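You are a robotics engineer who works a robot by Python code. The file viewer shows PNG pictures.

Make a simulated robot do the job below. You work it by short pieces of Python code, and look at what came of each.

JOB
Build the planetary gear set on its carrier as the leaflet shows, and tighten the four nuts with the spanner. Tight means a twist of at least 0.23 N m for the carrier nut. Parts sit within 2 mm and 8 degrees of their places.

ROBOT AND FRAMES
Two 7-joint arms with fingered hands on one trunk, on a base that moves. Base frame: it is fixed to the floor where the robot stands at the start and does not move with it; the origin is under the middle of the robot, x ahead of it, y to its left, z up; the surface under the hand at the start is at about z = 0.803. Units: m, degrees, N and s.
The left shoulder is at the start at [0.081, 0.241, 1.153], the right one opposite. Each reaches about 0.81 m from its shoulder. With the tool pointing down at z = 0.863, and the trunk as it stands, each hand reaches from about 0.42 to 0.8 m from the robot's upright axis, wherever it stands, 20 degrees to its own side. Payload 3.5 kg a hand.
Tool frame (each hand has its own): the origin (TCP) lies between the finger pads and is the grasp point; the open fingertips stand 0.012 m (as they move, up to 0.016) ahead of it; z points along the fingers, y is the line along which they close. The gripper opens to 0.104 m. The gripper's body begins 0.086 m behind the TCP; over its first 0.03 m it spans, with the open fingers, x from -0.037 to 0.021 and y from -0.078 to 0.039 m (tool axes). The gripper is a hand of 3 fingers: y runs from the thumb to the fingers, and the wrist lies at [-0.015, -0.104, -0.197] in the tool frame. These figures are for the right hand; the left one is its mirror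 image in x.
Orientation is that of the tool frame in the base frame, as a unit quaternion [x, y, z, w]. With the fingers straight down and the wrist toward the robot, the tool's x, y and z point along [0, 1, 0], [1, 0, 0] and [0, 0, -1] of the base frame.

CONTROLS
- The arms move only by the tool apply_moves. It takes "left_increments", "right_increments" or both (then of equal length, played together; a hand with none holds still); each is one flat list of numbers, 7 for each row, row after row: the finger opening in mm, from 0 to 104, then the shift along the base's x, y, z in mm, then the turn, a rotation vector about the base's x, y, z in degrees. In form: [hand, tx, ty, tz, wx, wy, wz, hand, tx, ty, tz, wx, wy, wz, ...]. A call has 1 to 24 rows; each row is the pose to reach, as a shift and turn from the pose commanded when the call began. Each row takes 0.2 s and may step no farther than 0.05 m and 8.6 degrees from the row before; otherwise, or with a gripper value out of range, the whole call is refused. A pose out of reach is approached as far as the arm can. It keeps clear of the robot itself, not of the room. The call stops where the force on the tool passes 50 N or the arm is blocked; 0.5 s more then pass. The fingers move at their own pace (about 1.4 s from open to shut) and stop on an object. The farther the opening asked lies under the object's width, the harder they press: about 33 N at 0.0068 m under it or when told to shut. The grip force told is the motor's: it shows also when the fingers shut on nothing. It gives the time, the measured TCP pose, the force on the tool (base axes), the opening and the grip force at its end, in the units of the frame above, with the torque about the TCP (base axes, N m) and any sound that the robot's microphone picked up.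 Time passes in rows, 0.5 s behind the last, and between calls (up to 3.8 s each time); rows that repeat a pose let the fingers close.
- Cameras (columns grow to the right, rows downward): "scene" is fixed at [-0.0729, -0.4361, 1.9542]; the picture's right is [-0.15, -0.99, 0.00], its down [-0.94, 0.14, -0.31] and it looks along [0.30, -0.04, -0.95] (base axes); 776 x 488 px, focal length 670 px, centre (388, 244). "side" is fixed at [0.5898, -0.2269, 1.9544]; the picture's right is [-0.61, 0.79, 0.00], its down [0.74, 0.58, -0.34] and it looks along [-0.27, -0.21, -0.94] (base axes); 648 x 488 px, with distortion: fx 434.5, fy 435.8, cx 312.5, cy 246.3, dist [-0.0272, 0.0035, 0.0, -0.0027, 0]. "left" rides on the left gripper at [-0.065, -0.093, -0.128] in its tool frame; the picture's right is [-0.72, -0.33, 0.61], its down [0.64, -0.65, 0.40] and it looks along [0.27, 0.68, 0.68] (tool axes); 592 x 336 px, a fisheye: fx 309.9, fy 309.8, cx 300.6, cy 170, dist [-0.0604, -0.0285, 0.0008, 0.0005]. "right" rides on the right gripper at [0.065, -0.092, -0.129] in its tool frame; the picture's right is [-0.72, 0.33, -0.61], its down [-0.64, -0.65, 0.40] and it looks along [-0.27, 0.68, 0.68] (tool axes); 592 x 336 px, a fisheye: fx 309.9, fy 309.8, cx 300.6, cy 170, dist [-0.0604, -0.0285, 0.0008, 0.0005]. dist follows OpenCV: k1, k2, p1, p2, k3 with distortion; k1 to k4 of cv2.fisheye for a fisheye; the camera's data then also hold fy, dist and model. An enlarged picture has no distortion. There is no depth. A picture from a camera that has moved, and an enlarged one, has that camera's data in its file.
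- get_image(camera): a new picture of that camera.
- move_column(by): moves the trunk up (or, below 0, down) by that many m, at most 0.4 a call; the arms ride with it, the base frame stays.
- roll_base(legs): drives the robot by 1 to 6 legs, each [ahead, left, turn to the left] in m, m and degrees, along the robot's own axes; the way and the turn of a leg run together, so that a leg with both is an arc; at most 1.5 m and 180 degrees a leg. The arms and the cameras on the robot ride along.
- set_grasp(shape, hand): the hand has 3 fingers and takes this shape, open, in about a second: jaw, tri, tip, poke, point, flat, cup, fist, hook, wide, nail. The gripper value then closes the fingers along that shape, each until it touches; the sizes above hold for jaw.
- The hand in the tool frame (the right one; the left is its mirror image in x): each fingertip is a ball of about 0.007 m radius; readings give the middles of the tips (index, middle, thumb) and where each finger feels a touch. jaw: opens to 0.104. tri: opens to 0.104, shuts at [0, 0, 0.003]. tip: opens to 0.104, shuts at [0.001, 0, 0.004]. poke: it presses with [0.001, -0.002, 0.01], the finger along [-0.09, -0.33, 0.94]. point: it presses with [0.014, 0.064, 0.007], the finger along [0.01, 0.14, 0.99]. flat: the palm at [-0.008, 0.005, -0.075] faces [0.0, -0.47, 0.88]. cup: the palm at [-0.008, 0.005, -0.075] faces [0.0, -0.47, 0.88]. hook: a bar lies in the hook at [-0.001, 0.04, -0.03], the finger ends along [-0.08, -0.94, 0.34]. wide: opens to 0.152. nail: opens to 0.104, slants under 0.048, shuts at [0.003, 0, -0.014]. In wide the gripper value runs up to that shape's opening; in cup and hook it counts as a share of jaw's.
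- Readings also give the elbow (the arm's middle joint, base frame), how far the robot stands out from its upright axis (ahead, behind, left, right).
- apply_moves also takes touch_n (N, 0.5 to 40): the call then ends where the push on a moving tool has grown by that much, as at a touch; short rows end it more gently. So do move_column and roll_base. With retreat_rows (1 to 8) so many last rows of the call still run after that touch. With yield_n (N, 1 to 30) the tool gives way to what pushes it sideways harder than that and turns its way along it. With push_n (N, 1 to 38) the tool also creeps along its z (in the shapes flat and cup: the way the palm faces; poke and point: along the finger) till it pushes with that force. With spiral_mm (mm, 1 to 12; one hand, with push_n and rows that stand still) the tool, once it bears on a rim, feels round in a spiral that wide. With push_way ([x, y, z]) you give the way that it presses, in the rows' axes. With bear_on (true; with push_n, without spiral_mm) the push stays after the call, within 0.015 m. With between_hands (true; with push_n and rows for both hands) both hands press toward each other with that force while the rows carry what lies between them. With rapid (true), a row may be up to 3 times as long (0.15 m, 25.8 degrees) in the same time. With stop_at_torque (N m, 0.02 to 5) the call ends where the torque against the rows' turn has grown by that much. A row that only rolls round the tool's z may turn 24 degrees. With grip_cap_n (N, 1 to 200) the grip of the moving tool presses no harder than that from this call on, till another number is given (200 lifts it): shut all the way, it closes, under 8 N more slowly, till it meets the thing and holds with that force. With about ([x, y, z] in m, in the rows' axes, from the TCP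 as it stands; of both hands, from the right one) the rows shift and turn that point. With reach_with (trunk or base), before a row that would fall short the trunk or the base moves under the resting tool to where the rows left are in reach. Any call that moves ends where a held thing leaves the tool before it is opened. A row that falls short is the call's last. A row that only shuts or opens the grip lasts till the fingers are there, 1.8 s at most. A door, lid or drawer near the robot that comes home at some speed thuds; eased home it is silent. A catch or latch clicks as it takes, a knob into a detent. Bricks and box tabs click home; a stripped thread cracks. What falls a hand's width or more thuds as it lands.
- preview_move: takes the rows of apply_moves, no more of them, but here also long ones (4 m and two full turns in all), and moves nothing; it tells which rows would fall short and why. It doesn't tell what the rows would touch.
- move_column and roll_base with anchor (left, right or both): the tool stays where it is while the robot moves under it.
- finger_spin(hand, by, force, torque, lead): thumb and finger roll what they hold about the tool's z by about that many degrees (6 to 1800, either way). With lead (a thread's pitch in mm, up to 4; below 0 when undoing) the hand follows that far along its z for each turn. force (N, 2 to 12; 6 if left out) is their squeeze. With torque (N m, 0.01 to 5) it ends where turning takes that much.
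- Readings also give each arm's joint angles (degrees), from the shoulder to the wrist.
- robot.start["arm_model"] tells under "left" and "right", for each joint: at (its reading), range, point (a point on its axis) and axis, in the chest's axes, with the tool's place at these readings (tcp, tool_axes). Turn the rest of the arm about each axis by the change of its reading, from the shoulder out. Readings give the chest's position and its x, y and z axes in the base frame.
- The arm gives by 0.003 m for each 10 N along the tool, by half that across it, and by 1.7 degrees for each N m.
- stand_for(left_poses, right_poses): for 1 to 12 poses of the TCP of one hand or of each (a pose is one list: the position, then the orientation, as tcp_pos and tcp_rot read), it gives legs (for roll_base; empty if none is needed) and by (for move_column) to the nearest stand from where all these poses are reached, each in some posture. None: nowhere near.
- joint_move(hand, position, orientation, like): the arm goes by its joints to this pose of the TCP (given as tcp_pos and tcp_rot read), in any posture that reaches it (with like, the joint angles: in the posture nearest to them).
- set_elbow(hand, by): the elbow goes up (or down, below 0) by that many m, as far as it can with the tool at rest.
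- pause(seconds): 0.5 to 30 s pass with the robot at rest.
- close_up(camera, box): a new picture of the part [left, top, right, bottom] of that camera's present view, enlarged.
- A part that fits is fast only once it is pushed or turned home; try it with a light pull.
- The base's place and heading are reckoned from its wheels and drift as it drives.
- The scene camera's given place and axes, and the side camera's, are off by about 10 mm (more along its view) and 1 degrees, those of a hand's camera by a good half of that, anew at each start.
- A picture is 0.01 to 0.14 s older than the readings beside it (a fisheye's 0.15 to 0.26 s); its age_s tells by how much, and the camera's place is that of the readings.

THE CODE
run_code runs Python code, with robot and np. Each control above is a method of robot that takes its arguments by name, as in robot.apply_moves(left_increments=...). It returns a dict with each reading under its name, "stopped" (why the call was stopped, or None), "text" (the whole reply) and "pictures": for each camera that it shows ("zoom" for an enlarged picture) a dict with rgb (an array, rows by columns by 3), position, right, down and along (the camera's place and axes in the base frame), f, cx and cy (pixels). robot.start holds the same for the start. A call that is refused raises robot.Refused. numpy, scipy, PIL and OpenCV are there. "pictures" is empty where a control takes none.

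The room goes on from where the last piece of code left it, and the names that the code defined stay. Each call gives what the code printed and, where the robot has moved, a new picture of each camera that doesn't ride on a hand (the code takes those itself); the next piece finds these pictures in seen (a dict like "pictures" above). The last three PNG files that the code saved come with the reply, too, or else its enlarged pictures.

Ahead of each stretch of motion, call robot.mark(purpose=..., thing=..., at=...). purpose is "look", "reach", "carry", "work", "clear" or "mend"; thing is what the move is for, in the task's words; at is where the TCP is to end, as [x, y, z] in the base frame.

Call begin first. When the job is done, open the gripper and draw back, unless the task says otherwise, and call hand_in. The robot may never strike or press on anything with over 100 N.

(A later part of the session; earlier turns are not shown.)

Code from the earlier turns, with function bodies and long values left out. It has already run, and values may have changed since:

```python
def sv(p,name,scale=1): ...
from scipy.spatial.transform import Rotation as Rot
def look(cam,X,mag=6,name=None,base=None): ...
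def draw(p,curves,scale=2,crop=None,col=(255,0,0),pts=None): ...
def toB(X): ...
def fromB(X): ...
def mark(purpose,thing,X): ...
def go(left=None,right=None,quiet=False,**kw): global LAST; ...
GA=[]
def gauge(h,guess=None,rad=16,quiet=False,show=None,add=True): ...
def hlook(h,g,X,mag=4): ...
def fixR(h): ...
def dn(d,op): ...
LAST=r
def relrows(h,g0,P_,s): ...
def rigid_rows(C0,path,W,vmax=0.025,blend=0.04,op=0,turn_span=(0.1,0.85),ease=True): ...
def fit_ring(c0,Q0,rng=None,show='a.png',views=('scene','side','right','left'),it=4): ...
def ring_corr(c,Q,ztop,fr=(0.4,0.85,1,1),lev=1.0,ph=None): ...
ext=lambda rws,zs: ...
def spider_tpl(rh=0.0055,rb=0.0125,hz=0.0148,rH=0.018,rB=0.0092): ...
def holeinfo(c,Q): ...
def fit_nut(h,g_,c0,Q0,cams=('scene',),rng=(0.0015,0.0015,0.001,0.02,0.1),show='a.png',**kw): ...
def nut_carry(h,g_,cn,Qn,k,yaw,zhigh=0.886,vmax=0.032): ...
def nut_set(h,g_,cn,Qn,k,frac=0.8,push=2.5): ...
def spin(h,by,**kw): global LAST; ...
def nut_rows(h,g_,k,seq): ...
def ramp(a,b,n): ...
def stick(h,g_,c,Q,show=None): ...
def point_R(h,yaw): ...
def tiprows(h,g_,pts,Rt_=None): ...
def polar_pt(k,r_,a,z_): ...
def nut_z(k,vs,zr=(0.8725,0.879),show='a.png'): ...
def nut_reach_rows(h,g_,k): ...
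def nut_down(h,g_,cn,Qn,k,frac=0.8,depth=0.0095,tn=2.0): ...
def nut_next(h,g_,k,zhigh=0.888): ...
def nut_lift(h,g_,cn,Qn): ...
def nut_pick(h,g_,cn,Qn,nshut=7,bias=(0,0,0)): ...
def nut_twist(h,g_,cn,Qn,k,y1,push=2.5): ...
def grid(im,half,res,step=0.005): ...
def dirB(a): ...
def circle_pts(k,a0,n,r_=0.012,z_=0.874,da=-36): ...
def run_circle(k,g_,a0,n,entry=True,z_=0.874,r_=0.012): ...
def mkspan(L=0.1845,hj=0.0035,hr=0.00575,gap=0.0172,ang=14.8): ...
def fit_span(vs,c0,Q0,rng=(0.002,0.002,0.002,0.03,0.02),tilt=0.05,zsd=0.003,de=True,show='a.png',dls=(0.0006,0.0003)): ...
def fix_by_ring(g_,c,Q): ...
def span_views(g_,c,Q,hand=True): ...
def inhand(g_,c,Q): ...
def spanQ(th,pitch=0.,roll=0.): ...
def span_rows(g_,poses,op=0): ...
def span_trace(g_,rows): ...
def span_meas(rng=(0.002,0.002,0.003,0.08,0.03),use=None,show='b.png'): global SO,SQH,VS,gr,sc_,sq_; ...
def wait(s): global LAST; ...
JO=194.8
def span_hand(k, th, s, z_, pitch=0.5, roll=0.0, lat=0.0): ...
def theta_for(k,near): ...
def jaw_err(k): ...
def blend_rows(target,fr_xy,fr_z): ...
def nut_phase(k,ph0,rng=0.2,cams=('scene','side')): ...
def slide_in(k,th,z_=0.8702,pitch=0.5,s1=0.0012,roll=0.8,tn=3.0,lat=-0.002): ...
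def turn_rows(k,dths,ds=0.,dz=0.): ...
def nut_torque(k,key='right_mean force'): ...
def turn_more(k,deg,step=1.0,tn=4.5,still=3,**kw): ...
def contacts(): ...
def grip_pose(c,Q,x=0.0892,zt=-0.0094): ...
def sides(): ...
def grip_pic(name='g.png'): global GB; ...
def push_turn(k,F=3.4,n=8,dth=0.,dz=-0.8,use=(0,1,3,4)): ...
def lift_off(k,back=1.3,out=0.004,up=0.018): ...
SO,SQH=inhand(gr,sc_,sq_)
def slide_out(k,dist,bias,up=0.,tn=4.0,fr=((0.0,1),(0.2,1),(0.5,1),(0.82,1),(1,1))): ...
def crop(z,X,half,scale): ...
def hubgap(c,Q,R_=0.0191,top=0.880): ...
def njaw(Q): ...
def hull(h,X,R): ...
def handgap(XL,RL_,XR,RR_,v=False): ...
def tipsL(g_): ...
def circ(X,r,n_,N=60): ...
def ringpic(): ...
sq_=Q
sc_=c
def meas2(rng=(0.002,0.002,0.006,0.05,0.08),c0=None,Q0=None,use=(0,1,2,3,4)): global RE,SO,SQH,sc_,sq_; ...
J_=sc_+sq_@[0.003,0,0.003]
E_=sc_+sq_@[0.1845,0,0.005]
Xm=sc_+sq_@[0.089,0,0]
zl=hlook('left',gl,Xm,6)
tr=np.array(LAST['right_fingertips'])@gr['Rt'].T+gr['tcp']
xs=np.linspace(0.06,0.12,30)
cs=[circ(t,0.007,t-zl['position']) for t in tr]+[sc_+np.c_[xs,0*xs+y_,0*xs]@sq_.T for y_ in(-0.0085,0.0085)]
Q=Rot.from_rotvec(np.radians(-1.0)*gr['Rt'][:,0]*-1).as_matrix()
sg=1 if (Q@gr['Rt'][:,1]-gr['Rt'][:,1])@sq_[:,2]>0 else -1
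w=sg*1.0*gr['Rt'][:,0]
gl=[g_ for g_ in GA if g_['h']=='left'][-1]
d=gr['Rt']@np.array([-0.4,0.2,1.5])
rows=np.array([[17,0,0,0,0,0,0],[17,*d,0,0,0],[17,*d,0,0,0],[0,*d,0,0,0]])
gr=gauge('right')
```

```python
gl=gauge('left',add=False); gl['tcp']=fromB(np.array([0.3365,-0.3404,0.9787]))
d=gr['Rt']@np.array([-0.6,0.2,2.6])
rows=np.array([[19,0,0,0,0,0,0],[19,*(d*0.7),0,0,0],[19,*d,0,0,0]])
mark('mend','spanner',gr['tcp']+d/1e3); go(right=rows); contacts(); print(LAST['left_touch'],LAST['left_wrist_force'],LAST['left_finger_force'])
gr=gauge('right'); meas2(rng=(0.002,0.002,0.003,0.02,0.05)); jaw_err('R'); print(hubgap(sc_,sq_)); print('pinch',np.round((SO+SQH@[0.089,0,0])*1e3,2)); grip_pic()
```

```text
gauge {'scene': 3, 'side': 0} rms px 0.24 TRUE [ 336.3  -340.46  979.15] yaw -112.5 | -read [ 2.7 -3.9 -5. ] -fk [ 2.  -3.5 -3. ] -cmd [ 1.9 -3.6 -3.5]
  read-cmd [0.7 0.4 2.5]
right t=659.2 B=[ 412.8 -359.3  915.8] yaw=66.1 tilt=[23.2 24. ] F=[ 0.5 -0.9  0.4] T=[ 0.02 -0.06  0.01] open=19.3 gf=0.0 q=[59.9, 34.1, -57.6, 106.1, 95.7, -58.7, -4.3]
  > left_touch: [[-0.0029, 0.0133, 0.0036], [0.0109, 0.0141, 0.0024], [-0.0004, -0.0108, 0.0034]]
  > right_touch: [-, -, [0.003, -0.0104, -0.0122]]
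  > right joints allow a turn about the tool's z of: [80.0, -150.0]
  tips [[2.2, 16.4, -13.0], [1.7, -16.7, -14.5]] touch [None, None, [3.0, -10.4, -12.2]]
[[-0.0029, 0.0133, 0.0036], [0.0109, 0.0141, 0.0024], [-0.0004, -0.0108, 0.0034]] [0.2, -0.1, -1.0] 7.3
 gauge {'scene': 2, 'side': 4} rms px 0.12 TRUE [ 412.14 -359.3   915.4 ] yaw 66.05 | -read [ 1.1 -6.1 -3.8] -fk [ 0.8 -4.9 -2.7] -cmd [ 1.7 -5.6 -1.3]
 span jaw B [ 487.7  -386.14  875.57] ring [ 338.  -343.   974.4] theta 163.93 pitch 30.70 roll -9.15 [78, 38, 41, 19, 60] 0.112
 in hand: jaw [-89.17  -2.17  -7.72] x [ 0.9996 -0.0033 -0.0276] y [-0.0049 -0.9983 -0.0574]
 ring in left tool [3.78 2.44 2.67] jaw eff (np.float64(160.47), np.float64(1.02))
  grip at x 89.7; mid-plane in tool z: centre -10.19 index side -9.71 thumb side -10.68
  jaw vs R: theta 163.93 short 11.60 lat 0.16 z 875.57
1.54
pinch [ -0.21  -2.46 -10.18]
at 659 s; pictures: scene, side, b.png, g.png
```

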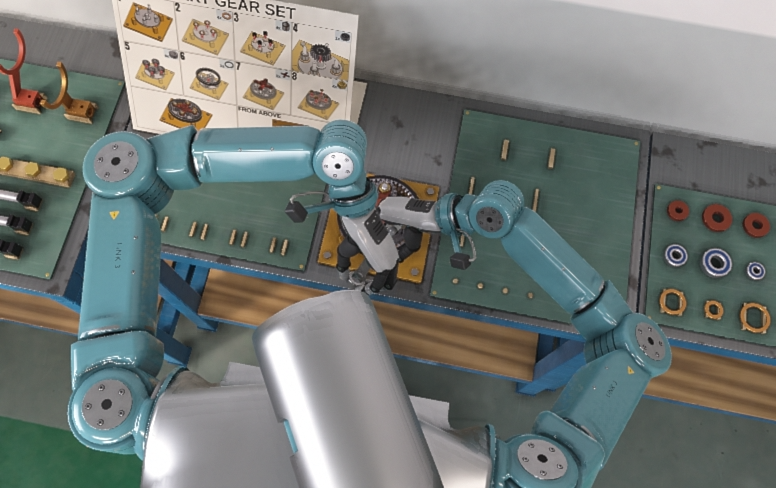

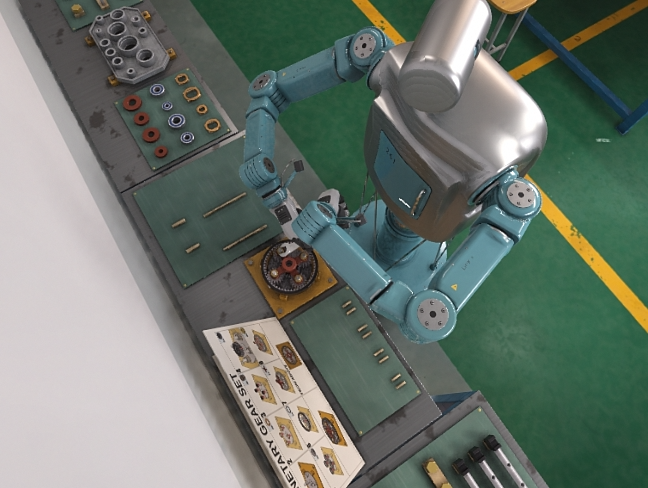

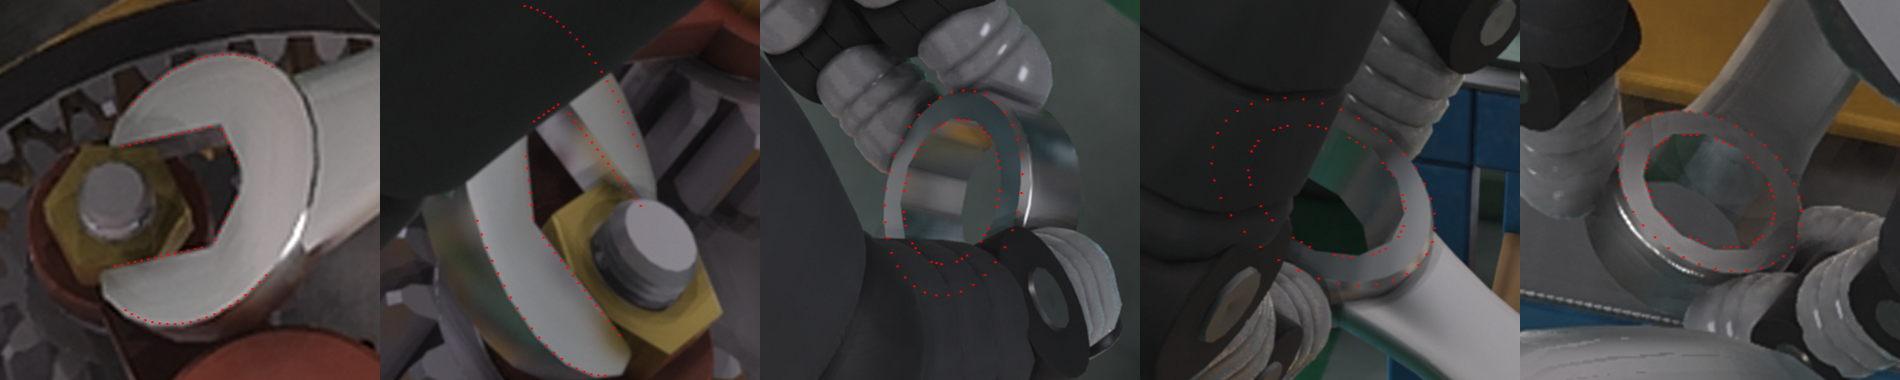

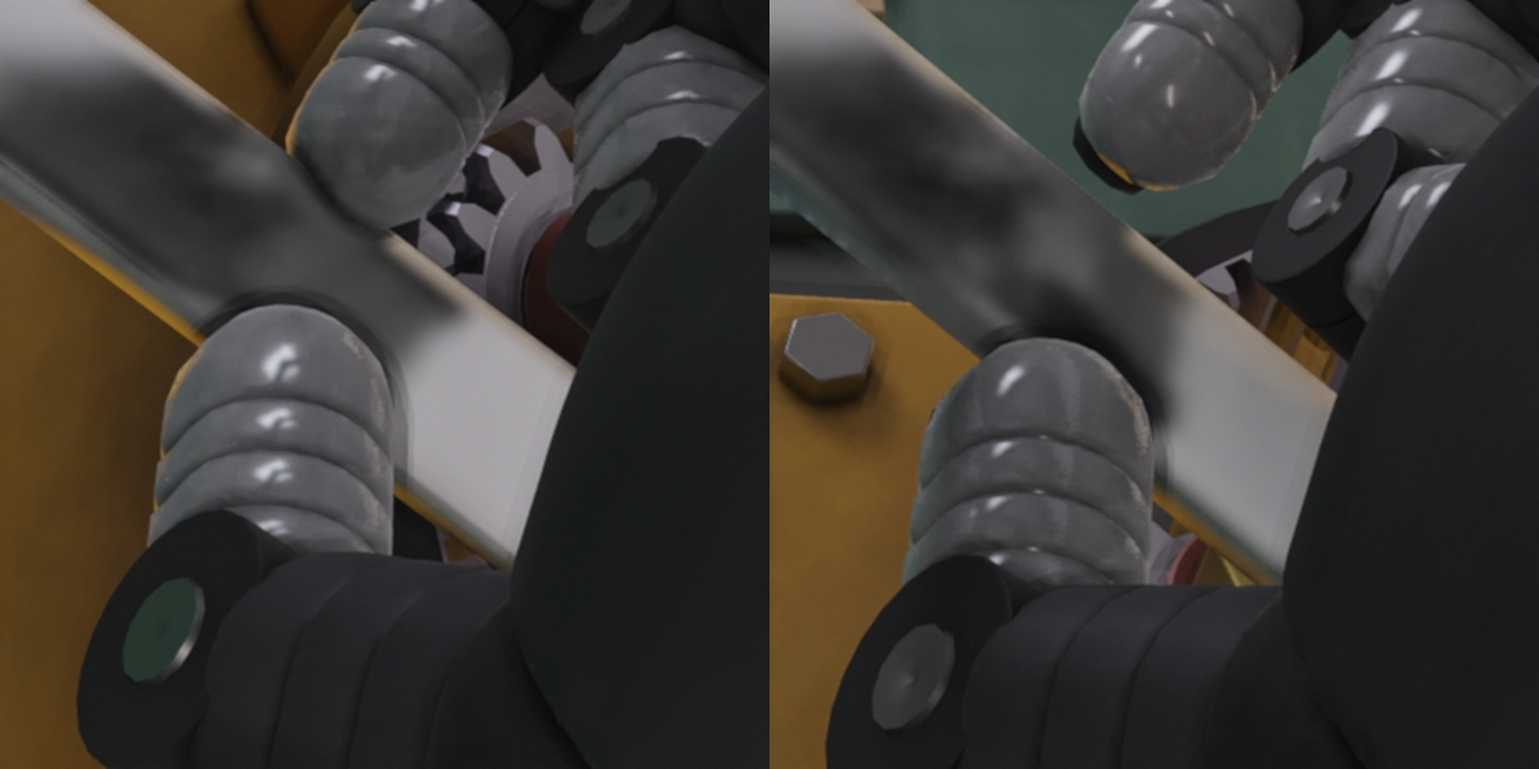

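```python
d=gr['Rt']@np.array([0,-0.9,0.2])
rows=np.array([[19,*d,0,0,0],[0,*d,0,0,0]])[1:]
mark('mend','spanner',gr['tcp']+d/1e3); go(right=rows,grip_cap_n=10); contacts(); print(LAST['left_touch'],LAST['left_wrist_force'],LAST['left_finger_force'])
gr=gauge('right'); meas2(rng=(0.001,0.001,0.002,0.02,0.04)); jaw_err('R'); print(hubgap(sc_,sq_)); print('pinch',np.round((SO+SQH@[0.089,0,0])*1e3,2)); grip_pic()
```

```text
read-cmd [-0.8  0.3  0.3]
right t=660.5 B=[ 410.8 -360.2  913.3] yaw=66.1 tilt=[23.3 24.2] F=[ 0.3 -0.5  1. ] T=[0.02 0.04 0.02] open=11.5 gf=4.3 q=[59.7, 34.2, -57.6, 106.2, 95.7, -58.7, -4.5]
  > left_touch: [[-0.0035, 0.0143, 0.0047], [0.0098, 0.0144, 0.0024], [-0.0008, -0.0099, 0.003]]
  > right_touch: [[0.0014, 0.0073, -0.01], -, [0.0027, -0.0092, -0.0127]]
  > right joints allow a turn about the tool's z of: [80.0, -150.0]
  tips [[3.6, 12.6, -13.2], [2.3, -13.4, -15.4]] touch [[1.4, 7.3, -10.0], None, [2.7, -9.2, -12.7]]
[[-0.0035, 0.0143, 0.0047], [0.0098, 0.0144, 0.0024], [-0.0008, -0.0099, 0.003]] [0.1, 0.6, -0.1] 7.1
 gauge {'scene': 3, 'side': 4} rms px 0.1 TRUE [ 411.43 -359.9   913.73] yaw 66.08 | -read [ 2.2 -5.8 -3. ] -fk [ 1.1 -4.9 -3.2] -cmd [ 1.4 -5.5 -2.7]
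 span jaw B [ 487.54 -385.57  876.06] ring [ 337.3 -342.6  974.2] theta 164.05 pitch 30.47 roll -9.43 [73, 52, 13, 35, 62] 0.115
 in hand: jaw [-88.22  -0.5   -9.42] x [ 0.9997 -0.0056 -0.0221] y [-0.0068 -0.9986 -0.0528]
 ring in left tool [3.17 2.38 3.22] jaw eff (np.float64(160.43), np.float64(1.35))
  grip at x 88.7; mid-plane in tool z: centre -11.39 index side -10.94 thumb side -11.83
  jaw vs R: theta 164.05 short 12.03 lat 0.59 z 876.06
1.05
pinch [  0.76  -1.01 -11.39]
at 661 s; pictures: scene, side, b.png, g.png
```

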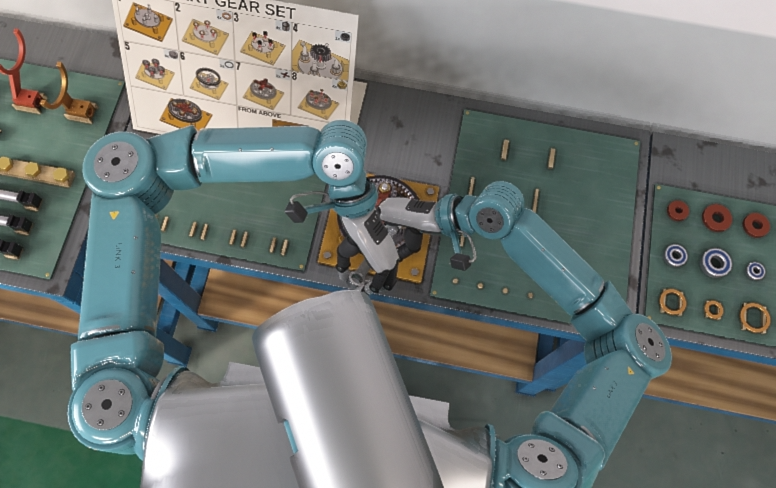

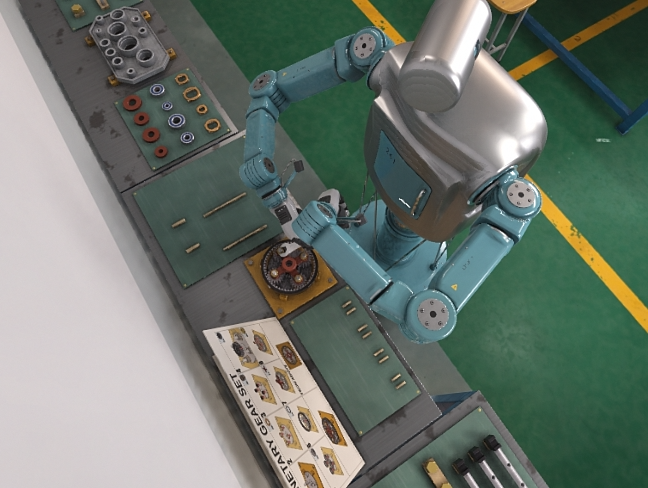

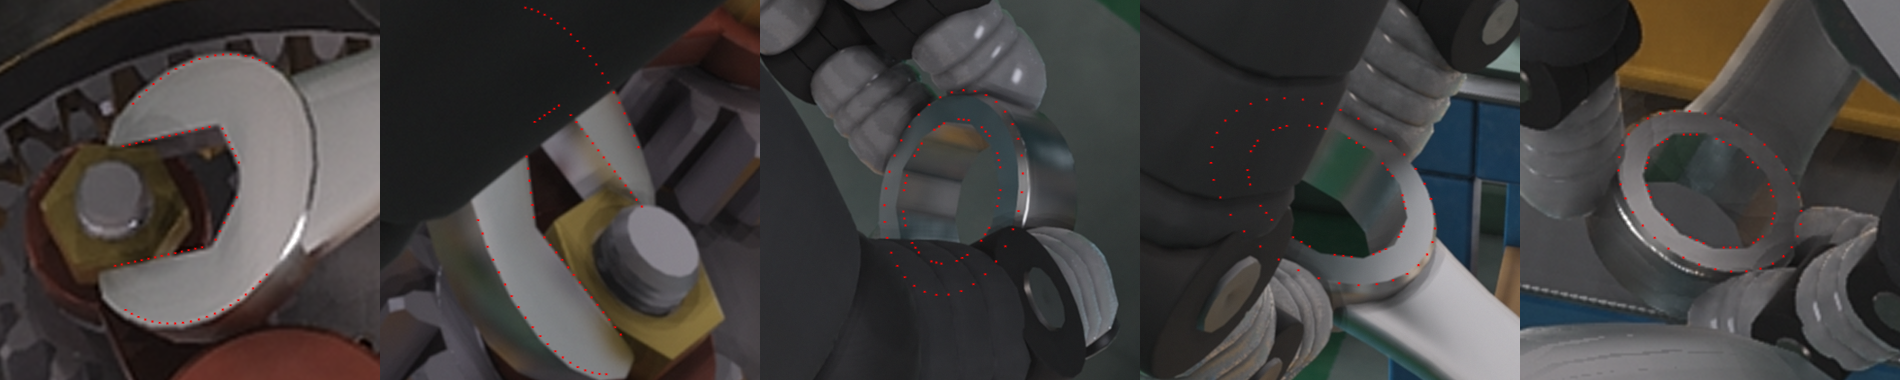

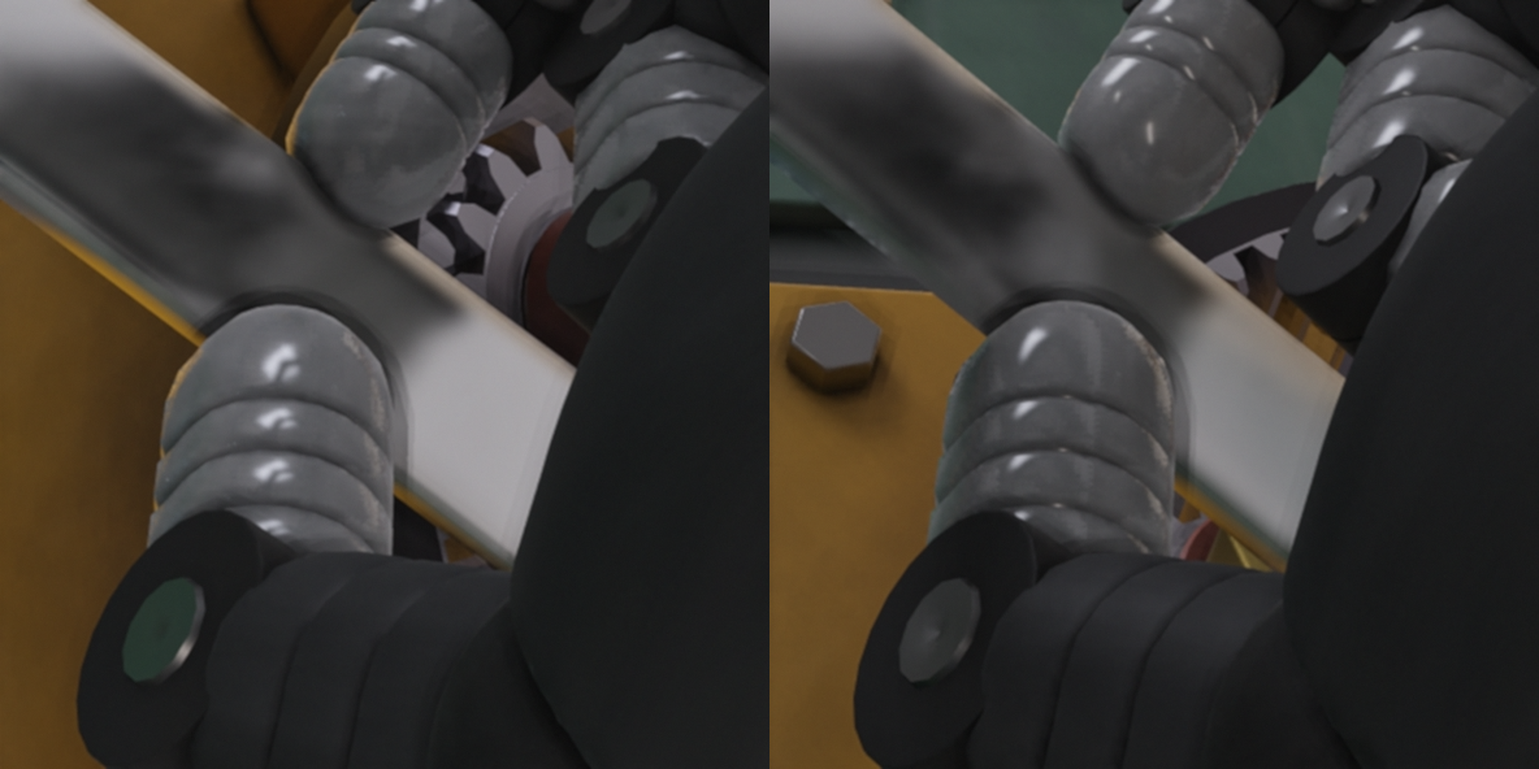

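```python
wait(0.6); contacts(); print(np.round(gr['Rt'].T@np.array(LAST['right_ft_torque']),2), LAST['left_wrist_force'])
gr=gauge('right'); meas2(rng=(0.001,0.001,0.002,0.02,0.04)); jaw_err('R'); print(hubgap(sc_,sq_))
```

```text
right t=661.1 B=[ 411.  -360.2  913.2] yaw=66.1 tilt=[23.3 24.2] F=[ 0.4 -2.   1.1] T=[0.05 0.02 0.  ] open=11.6 gf=4.4 q=[59.7, 34.2, -57.6, 106.1, 95.7, -58.6, -4.5]
  > left_touch: [[-0.0034, 0.0131, 0.0042], [0.0097, 0.0142, 0.0033], [-0.0016, -0.0098, 0.0031]]
  > right_touch: [[0.0019, 0.008, -0.0112], -, [0.0031, -0.009, -0.0119]]
  tips [[3.6, 12.6, -13.2], [3.0, -15.0, -15.0]] touch [[1.9, 8.0, -11.2], None, [3.1, -9.0, -11.9]]
[-0.03  0.03 -0.01] [-0.6, 1.1, -0.4]
 gauge {'scene': 4, 'side': 4} rms px 0.18 TRUE [ 411.55 -360.04  913.62] yaw 66.05 | -read [ 2.2 -5.9 -3. ] -fk [ 0.5 -5.1 -3.1] -cmd [ 1.6 -5.6 -2.8]
 span jaw B [ 487.44 -385.71  876.02] ring [ 337.  -342.7  973.8] theta 164.06 pitch 30.37 roll -10.11 [63, 53, 15, 31, 55] 0.092
 in hand: jaw [-88.    -0.53  -9.41] x [ 0.9998 -0.0067 -0.0198] y [-0.0075 -0.9992 -0.0392]
 ring in left tool [3.08 2.64 3.64] jaw eff (np.float64(160.01), np.float64(2.03))
  grip at x 88.5; mid-plane in tool z: centre -11.16 index side -10.83 thumb side -11.49
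  jaw vs R: theta 164.06 short 12.04 lat 0.42 z 876.02
1.22
at 661 s; pictures: scene, side, b.png
```

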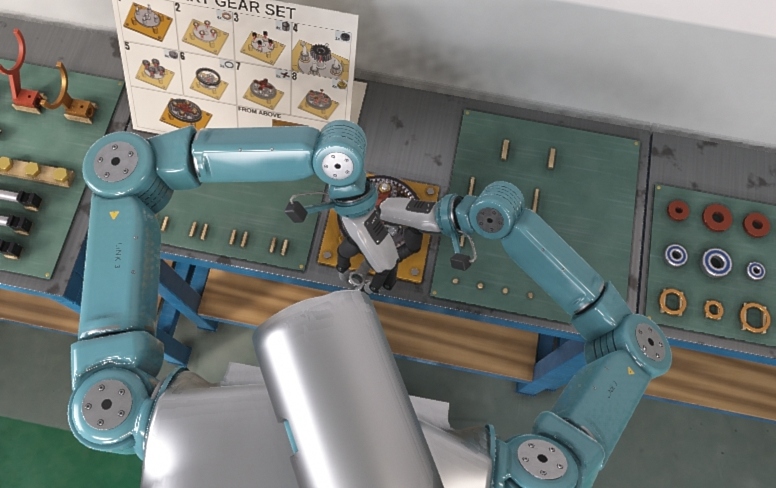

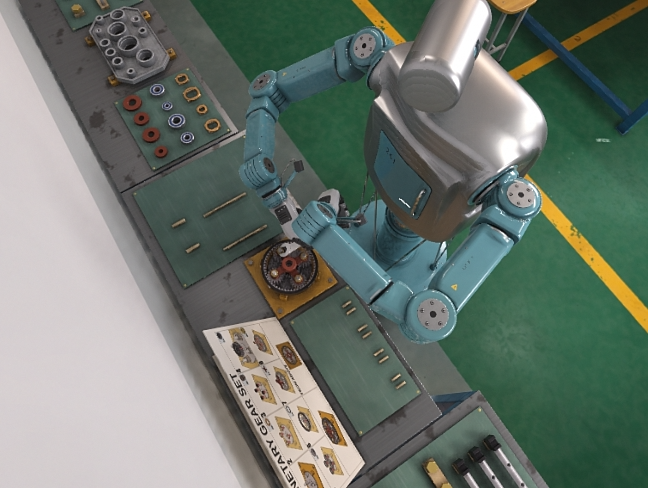

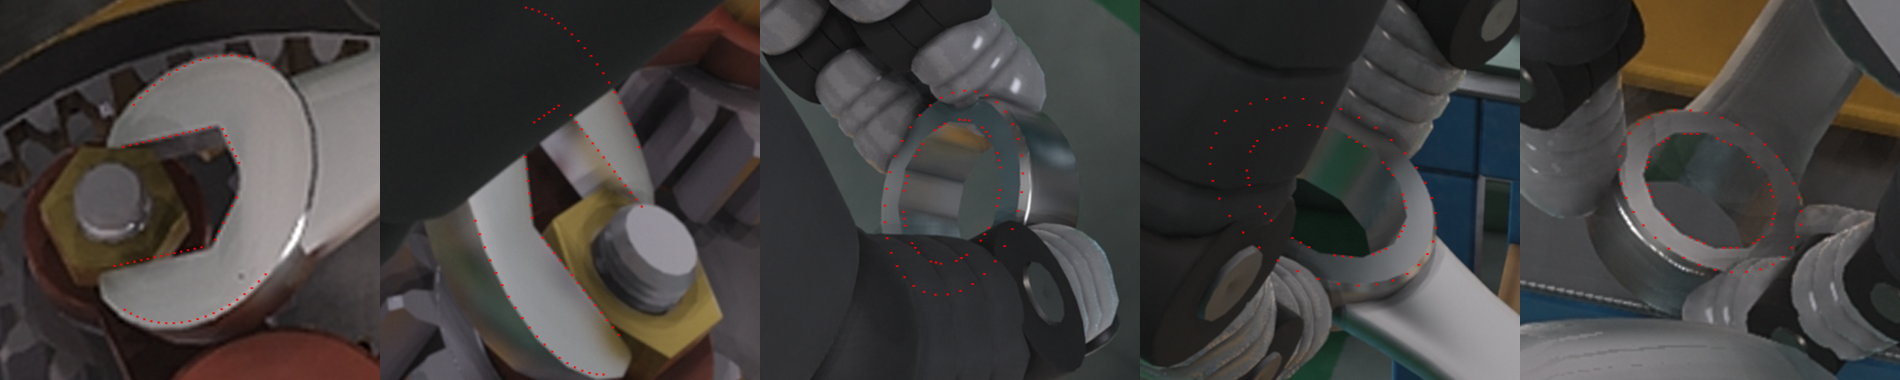

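```python
d=gr['Rt']@np.array([0,0.2,-1.4])
rows=np.array([[19,0,0,0,0,0,0],[19,*d,0,0,0]])
mark('mend','spanner',gr['tcp']+d/1e3); go(right=rows); contacts(); print(LAST['left_touch'],LAST['left_wrist_force'],LAST['left_finger_force'])
gr=gauge('right'); meas2(rng=(0.001,0.001,0.002,0.02,0.04)); jaw_err('R'); print('pinch',np.round((SO+SQH@[0.089,0,0])*1e3,2))
def inhand_cam(n=2):
    out=[]
    for i in range(n):
        vs=[(hlook('right',gr,sc_+sq_@[0.003,0,0.003],5),'jaw'),(hlook('right',gr,sc_+sq_@[0.1845,0,0.005],5),'ring')]
        c,Q=fit_span(vs,sc_,sq_,rng=(0.001,0.001,0.001,0.01,0.02),tilt=0.1,zsd=0.005,show=None); o=gr['Rt'].T@(c-gr['tcp']); Qh=gr['Rt'].T@Q; print('  hand cam: pinch',np.round((o+Qh@[0.089,0,0])*1e3,2),'roll',round(Qh[2,1],3))
inhand_cam()
```

```text
read-cmd [0.1 0.3 1.5]
right t=662.7 B=[ 412.4 -360.4  915.7] yaw=66.1 tilt=[23.2 24.1] F=[-0.9  0.6  0.1] T=[-0.04  0.01 -0.02] open=18.0 gf=0.1 q=[59.8, 34.3, -57.5, 106.3, 95.7, -58.7, -4.3]
  > left_touch: [[-0.0042, 0.0122, 0.0043], [0.0109, 0.014, 0.0037], [0.0009, -0.0102, 0.0028]]
  > right joints allow a turn about the tool's z of: [80.0, -150.0]
  tips [[3.3, 15.8, -12.8], [3.1, -17.5, -15.3]] touch [None, None, None]
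[[-0.0042, 0.0122, 0.0043], [0.0109, 0.014, 0.0037], [0.0009, -0.0102, 0.0028]] [-0.6, -0.1, -1.1] 6.6
 gauge {'scene': 4, 'side': 4} rms px 0.16 TRUE [ 411.54 -360.32  914.43] yaw 66.05 | -read [ 0.8 -5.9 -4.7] -fk [ 0.5 -5.  -3.7] -cmd [ 0.9 -5.6 -3.2]
 span jaw B [ 487.86 -385.78  876.34] ring [ 337.2 -343.3  974. ] theta 164.25 pitch 30.32 roll -9.90 [74, 50, 21, 36, 56] 0.133
 in hand: jaw [-88.56  -0.26  -8.93] x [ 0.9997 -0.0099 -0.0215] y [-0.0108 -0.9989 -0.0453]
 ring in left tool [3.33 3.04 3.28] jaw eff (np.float64(160.34), np.float64(1.84))
  grip at x 89.1; mid-plane in tool z: centre -10.84 index side -10.46 thumb side -11.23
  jaw vs R: theta 164.25 short 11.65 lat 0.62 z 876.34
pinch [  0.41  -1.14 -10.84]
 span jaw B [ 487.81 -386.57  876.75] ring [ 337.1 -342.5  973.5] theta 163.69 pitch 30.06 roll -10.31 [58, 37] 0.054
  hand cam: pinch [  0.49  -1.19 -10.81] roll -0.032
 span jaw B [ 487.82 -386.56  876.74] ring [ 337.1 -342.7  973.7] theta 163.77 pitch 30.10 roll -10.36 [59, 38] 0.054
  hand cam: pinch [  0.47  -1.26 -10.9 ] roll -0.032
at 663 s; pictures: scene, side, b.png
```

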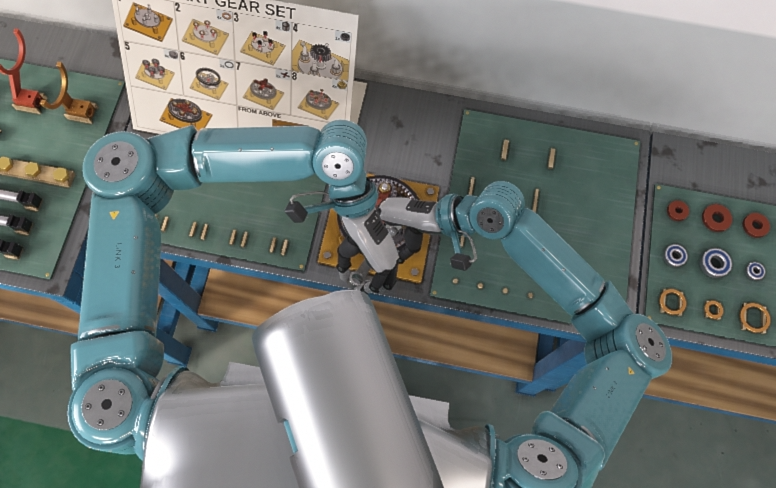

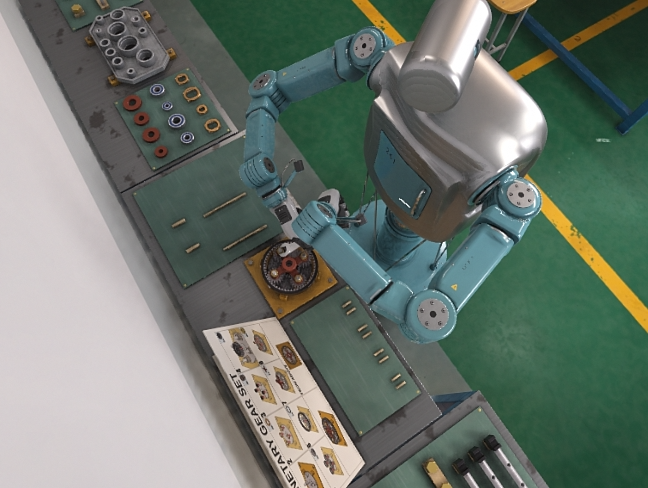

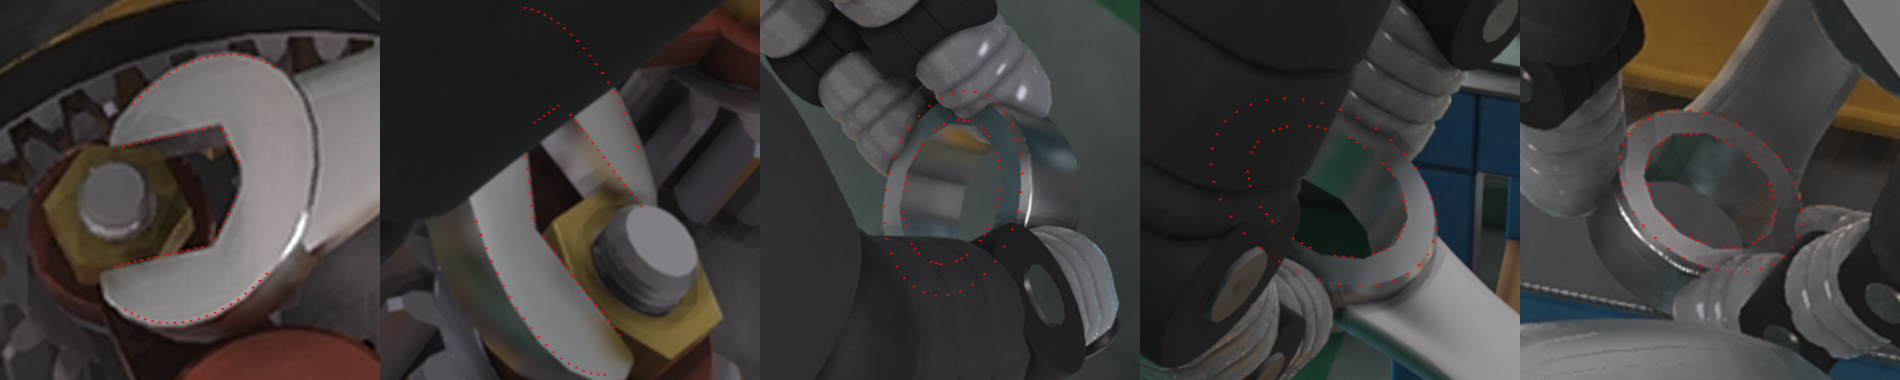

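```python
d=gr['Rt']@np.array([0,0.0,-1.1])
rows=np.array([[18,*d,0,0,0],[0,*d,0,0,0]])
mark('mend','spanner',gr['tcp']+d/1e3); go(right=rows,grip_cap_n=10); contacts(); print(LAST['left_touch'],LAST['left_wrist_force'],LAST['left_finger_force'],LAST['left_fingertips'])
gr=gauge('right'); meas2(rng=(0.001,0.001,0.002,0.02,0.04)); jaw_err('R'); inhand_cam(1); grip_pic()
```

```text
read-cmd [-0.4 -0.1  0.3]
right t=663.9 B=[ 412.2 -361.3  915.4] yaw=66.0 tilt=[23.2 24.2] F=[0.3 0.  1.5] T=[0.   0.02 0.04] open=12.7 gf=10.2 q=[59.9, 34.3, -57.4, 106.3, 95.9, -58.9, -4.4]
  > left_touch: [[-0.0044, 0.0119, 0.0045], [0.0116, 0.0138, 0.0039], [0.0002, -0.0101, 0.0038]]
  > right_touch: [[-0.001, 0.0086, -0.0076], -, [-0.001, -0.0088, -0.008]]
  > right joints allow a turn about the tool's z of: [80.0, -150.0]
  tips [[3.3, 14.7, -12.6], [3.6, -14.8, -14.9]] touch [[-1.0, 8.6, -7.6], None, [-1.0, -8.8, -8.0]]
[[-0.0044, 0.0119, 0.0045], [0.0116, 0.0138, 0.0039], [0.0002, -0.0101, 0.0038]] [-1.4, 0.4, 0.1] 6.7 [[-0.0046, 0.0125, 0.003], [0.0107, 0.0191, 0.0032], [-0.0001, -0.0165, 0.0032]]
 gauge {'scene': 3, 'side': 4} rms px 0.19 TRUE [ 411.78 -361.11  915.79] yaw 66.09 | -read [ 1.1 -5.8 -3. ] -fk [ 1.  -5.5 -3.5] -cmd [ 0.7 -6.  -2.7]
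 span jaw B [ 487.88 -385.93  876.19] ring [ 337.1 -343.3  973.7] theta 164.22 pitch 30.27 roll -9.87 [75, 47, 18, 27, 61] 0.139
 in hand: jaw [-88.99  -0.13  -7.43] x [ 0.9998 -0.0093 -0.0193] y [-0.0101 -0.9989 -0.0451]
 ring in left tool [3.42 3.16 3.57] jaw eff (np.float64(160.34), np.float64(1.83))
  grip at x 89.5; mid-plane in tool z: centre -9.15 index side -8.77 thumb side -9.54
  jaw vs R: theta 164.22 short 11.56 lat 0.49 z 876.19
 span jaw B [ 487.75 -386.44  876.62] ring [ 336.9 -342.8  973.5] theta 163.86 pitch 30.10 roll -10.44 [55, 38] 0.053
  hand cam: pinch [ 0.2  -0.99 -9.22] roll -0.03
at 664 s; pictures: scene, side, b.png, g.png
```

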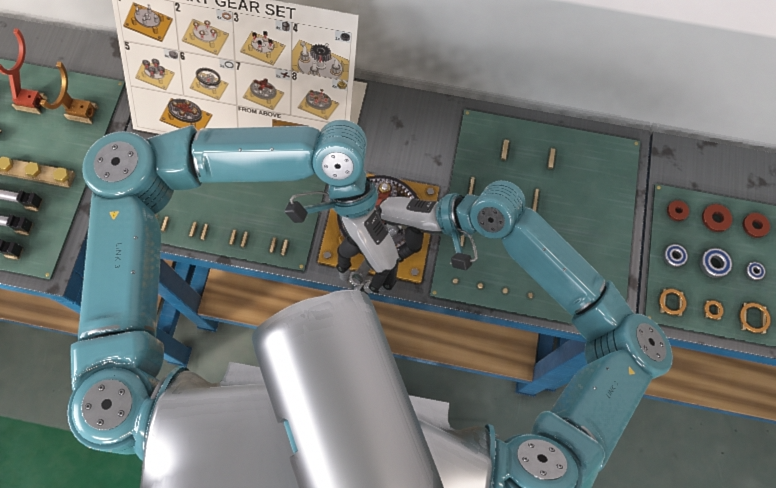

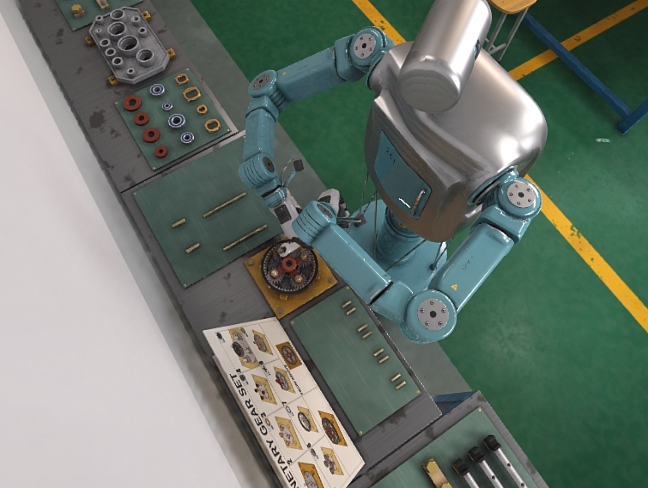

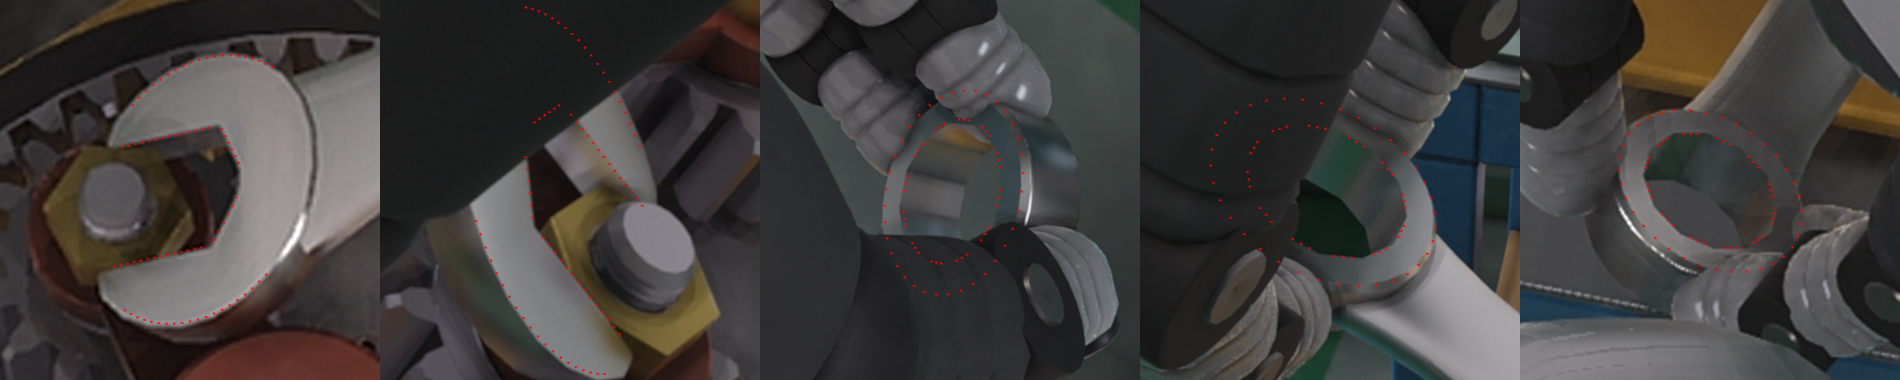

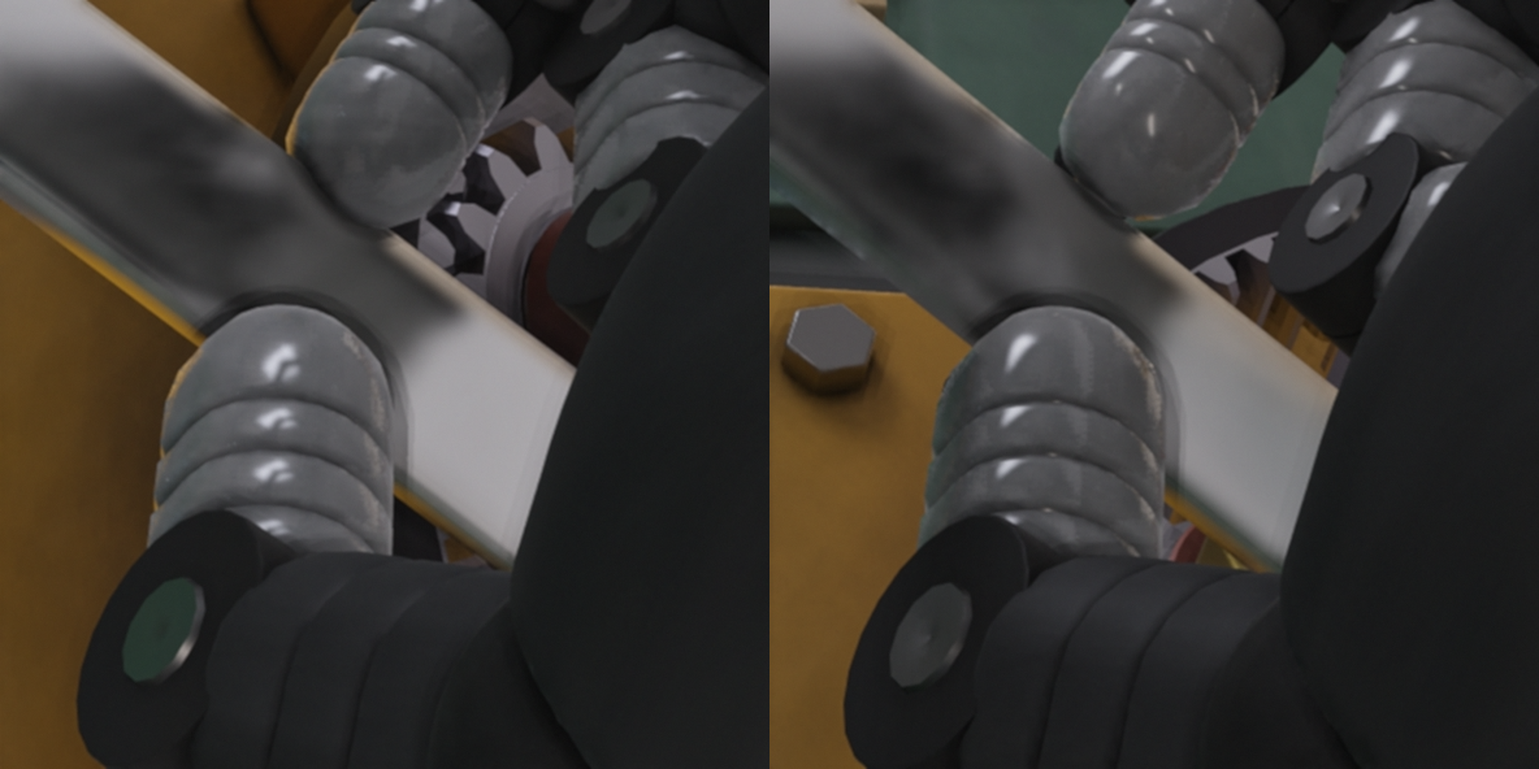

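```python
way=dirB(160.3-JO+180)*np.cos(np.radians(52))+np.array([0,0,np.sin(np.radians(52))])
print([hubgap(sc_+d/1e3*way,sq_) for d in(0,2,4,6,8,10,14,20,28)])
rows=np.array([[0,*(way*d),0,0,0] for d in(1.5,4.5,9,14,19,24,27.5,29)])
mark('clear','nut',gr['tcp']+0.029*way); go(left=rows,right=rows,touch_n=4.5); contacts(); print(LAST['left_touch'],LAST['left_fingertips'])
if LAST['stopped']: fixR('right'); fixR('left')
g0=gr; gr=gauge('right'); dd=gr['tcp']-g0['tcp']; gl2=gauge('left',add=False); gl2['tcp']=gl['tcp']+dd; gl=gl2
meas2(rng=(0.003,0.003,0.004,0.03,0.05),c0=gr['tcp']+gr['Rt']@SO,Q0=gr['Rt']@SQH,use=(0,1,3,4)); jaw_err('R'); grip_pic()
```

```text
[np.float64(1.3), np.float64(0.92), np.float64(0.64), np.float64(0.62), np.float64(0.89), np.float64(1.49), np.float64(3.02), np.float64(6.01), np.float64(11.2)]
  read-cmd [-0.7 -0.   1.3]
  read-cmd [0.9 1.  0.8]
left t=666.1 B=[ 322.5 -330.4 1003.1] yaw=-112.4 tilt=[16.5 18.8] F=[ 0.4 -0.4 -1.2] T=[-0.05  0.05 -0.06] open=19.1 gf=3.6 q=[101.3, 23.9, -84.2, 106.0, 125.6, -80.1, -22.8]
right t=666.1 B=[ 398.8 -349.9  938.8] yaw=66.1 tilt=[23.3 24.1] F=[-1.   0.3 -0.9] T=[0.01 0.05 0.02] open=12.3 gf=10.1 q=[61.8, 34.0, -57.5, 110.8, 93.9, -59.0, 2.2]
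  > left_touch: [[-0.0012, 0.0141, 0.0036], [0.0112, 0.0133, 0.0041], [0.0, -0.0102, 0.0022]]
  > right_touch: [[-0.0011, 0.0074, -0.0081], -, [0.0002, -0.0104, -0.008]]
  > left joints allow a turn about the tool's z of: [130.0, -190.0]
  > right joints allow a turn about the tool's z of: [80.0, -160.0]
  tips [[3.2, 13.1, -12.7], [3.6, -14.8, -14.9]] touch [[-1.1, 7.4, -8.1], None, [0.2, -10.4, -8.0]]
[[-0.0012, 0.0141, 0.0036], [0.0112, 0.0133, 0.0041], [0.0, -0.0102, 0.0022]] [[-0.0046, 0.0125, 0.003], [0.0107, 0.0191, 0.0032], [-0.0005, -0.0175, 0.0031]]
 gauge {'scene': 4, 'side': 4} rms px 0.17 TRUE [ 397.63 -350.69  937.6 ] yaw 66.07 | -read [ 0.4 -6.6 -4.6] -fk [ 2.4 -5.1 -3.6] -cmd [ 1.3 -5.6 -3.8]
 gauge {'scene': 4, 'side': 0} rms px 0.29 TRUE [ 322.28 -330.89 1002.48] yaw -112.52 | -read [ 3.3 -4.1 -4.3] -fk [ 3.2 -3.6 -4.2] -cmd [ 2.6 -4.1 -3. ]
 span jaw B [ 472.38 -374.77  895.68] ring [ 324.  -333.7  997.4] theta 164.54 pitch 31.60 roll -10.73 [73, 48, 38, 49] 0.131
 in hand: jaw [-88.9   -0.5   -4.65] x [ 0.9989 -0.0067 -0.0474] y [-0.008  -0.9996 -0.0272]
 ring in left tool [3.81 3.24 1.21] jaw eff (np.float64(159.91), np.float64(2.32))
  grip at x 89.5; mid-plane in tool z: centre -8.90 index side -8.67 thumb side -9.13
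  jaw vs R: theta 164.54 short 30.56 lat 2.38 z 895.68
at 666 s; pictures: scene, side, b.png, g.png
```

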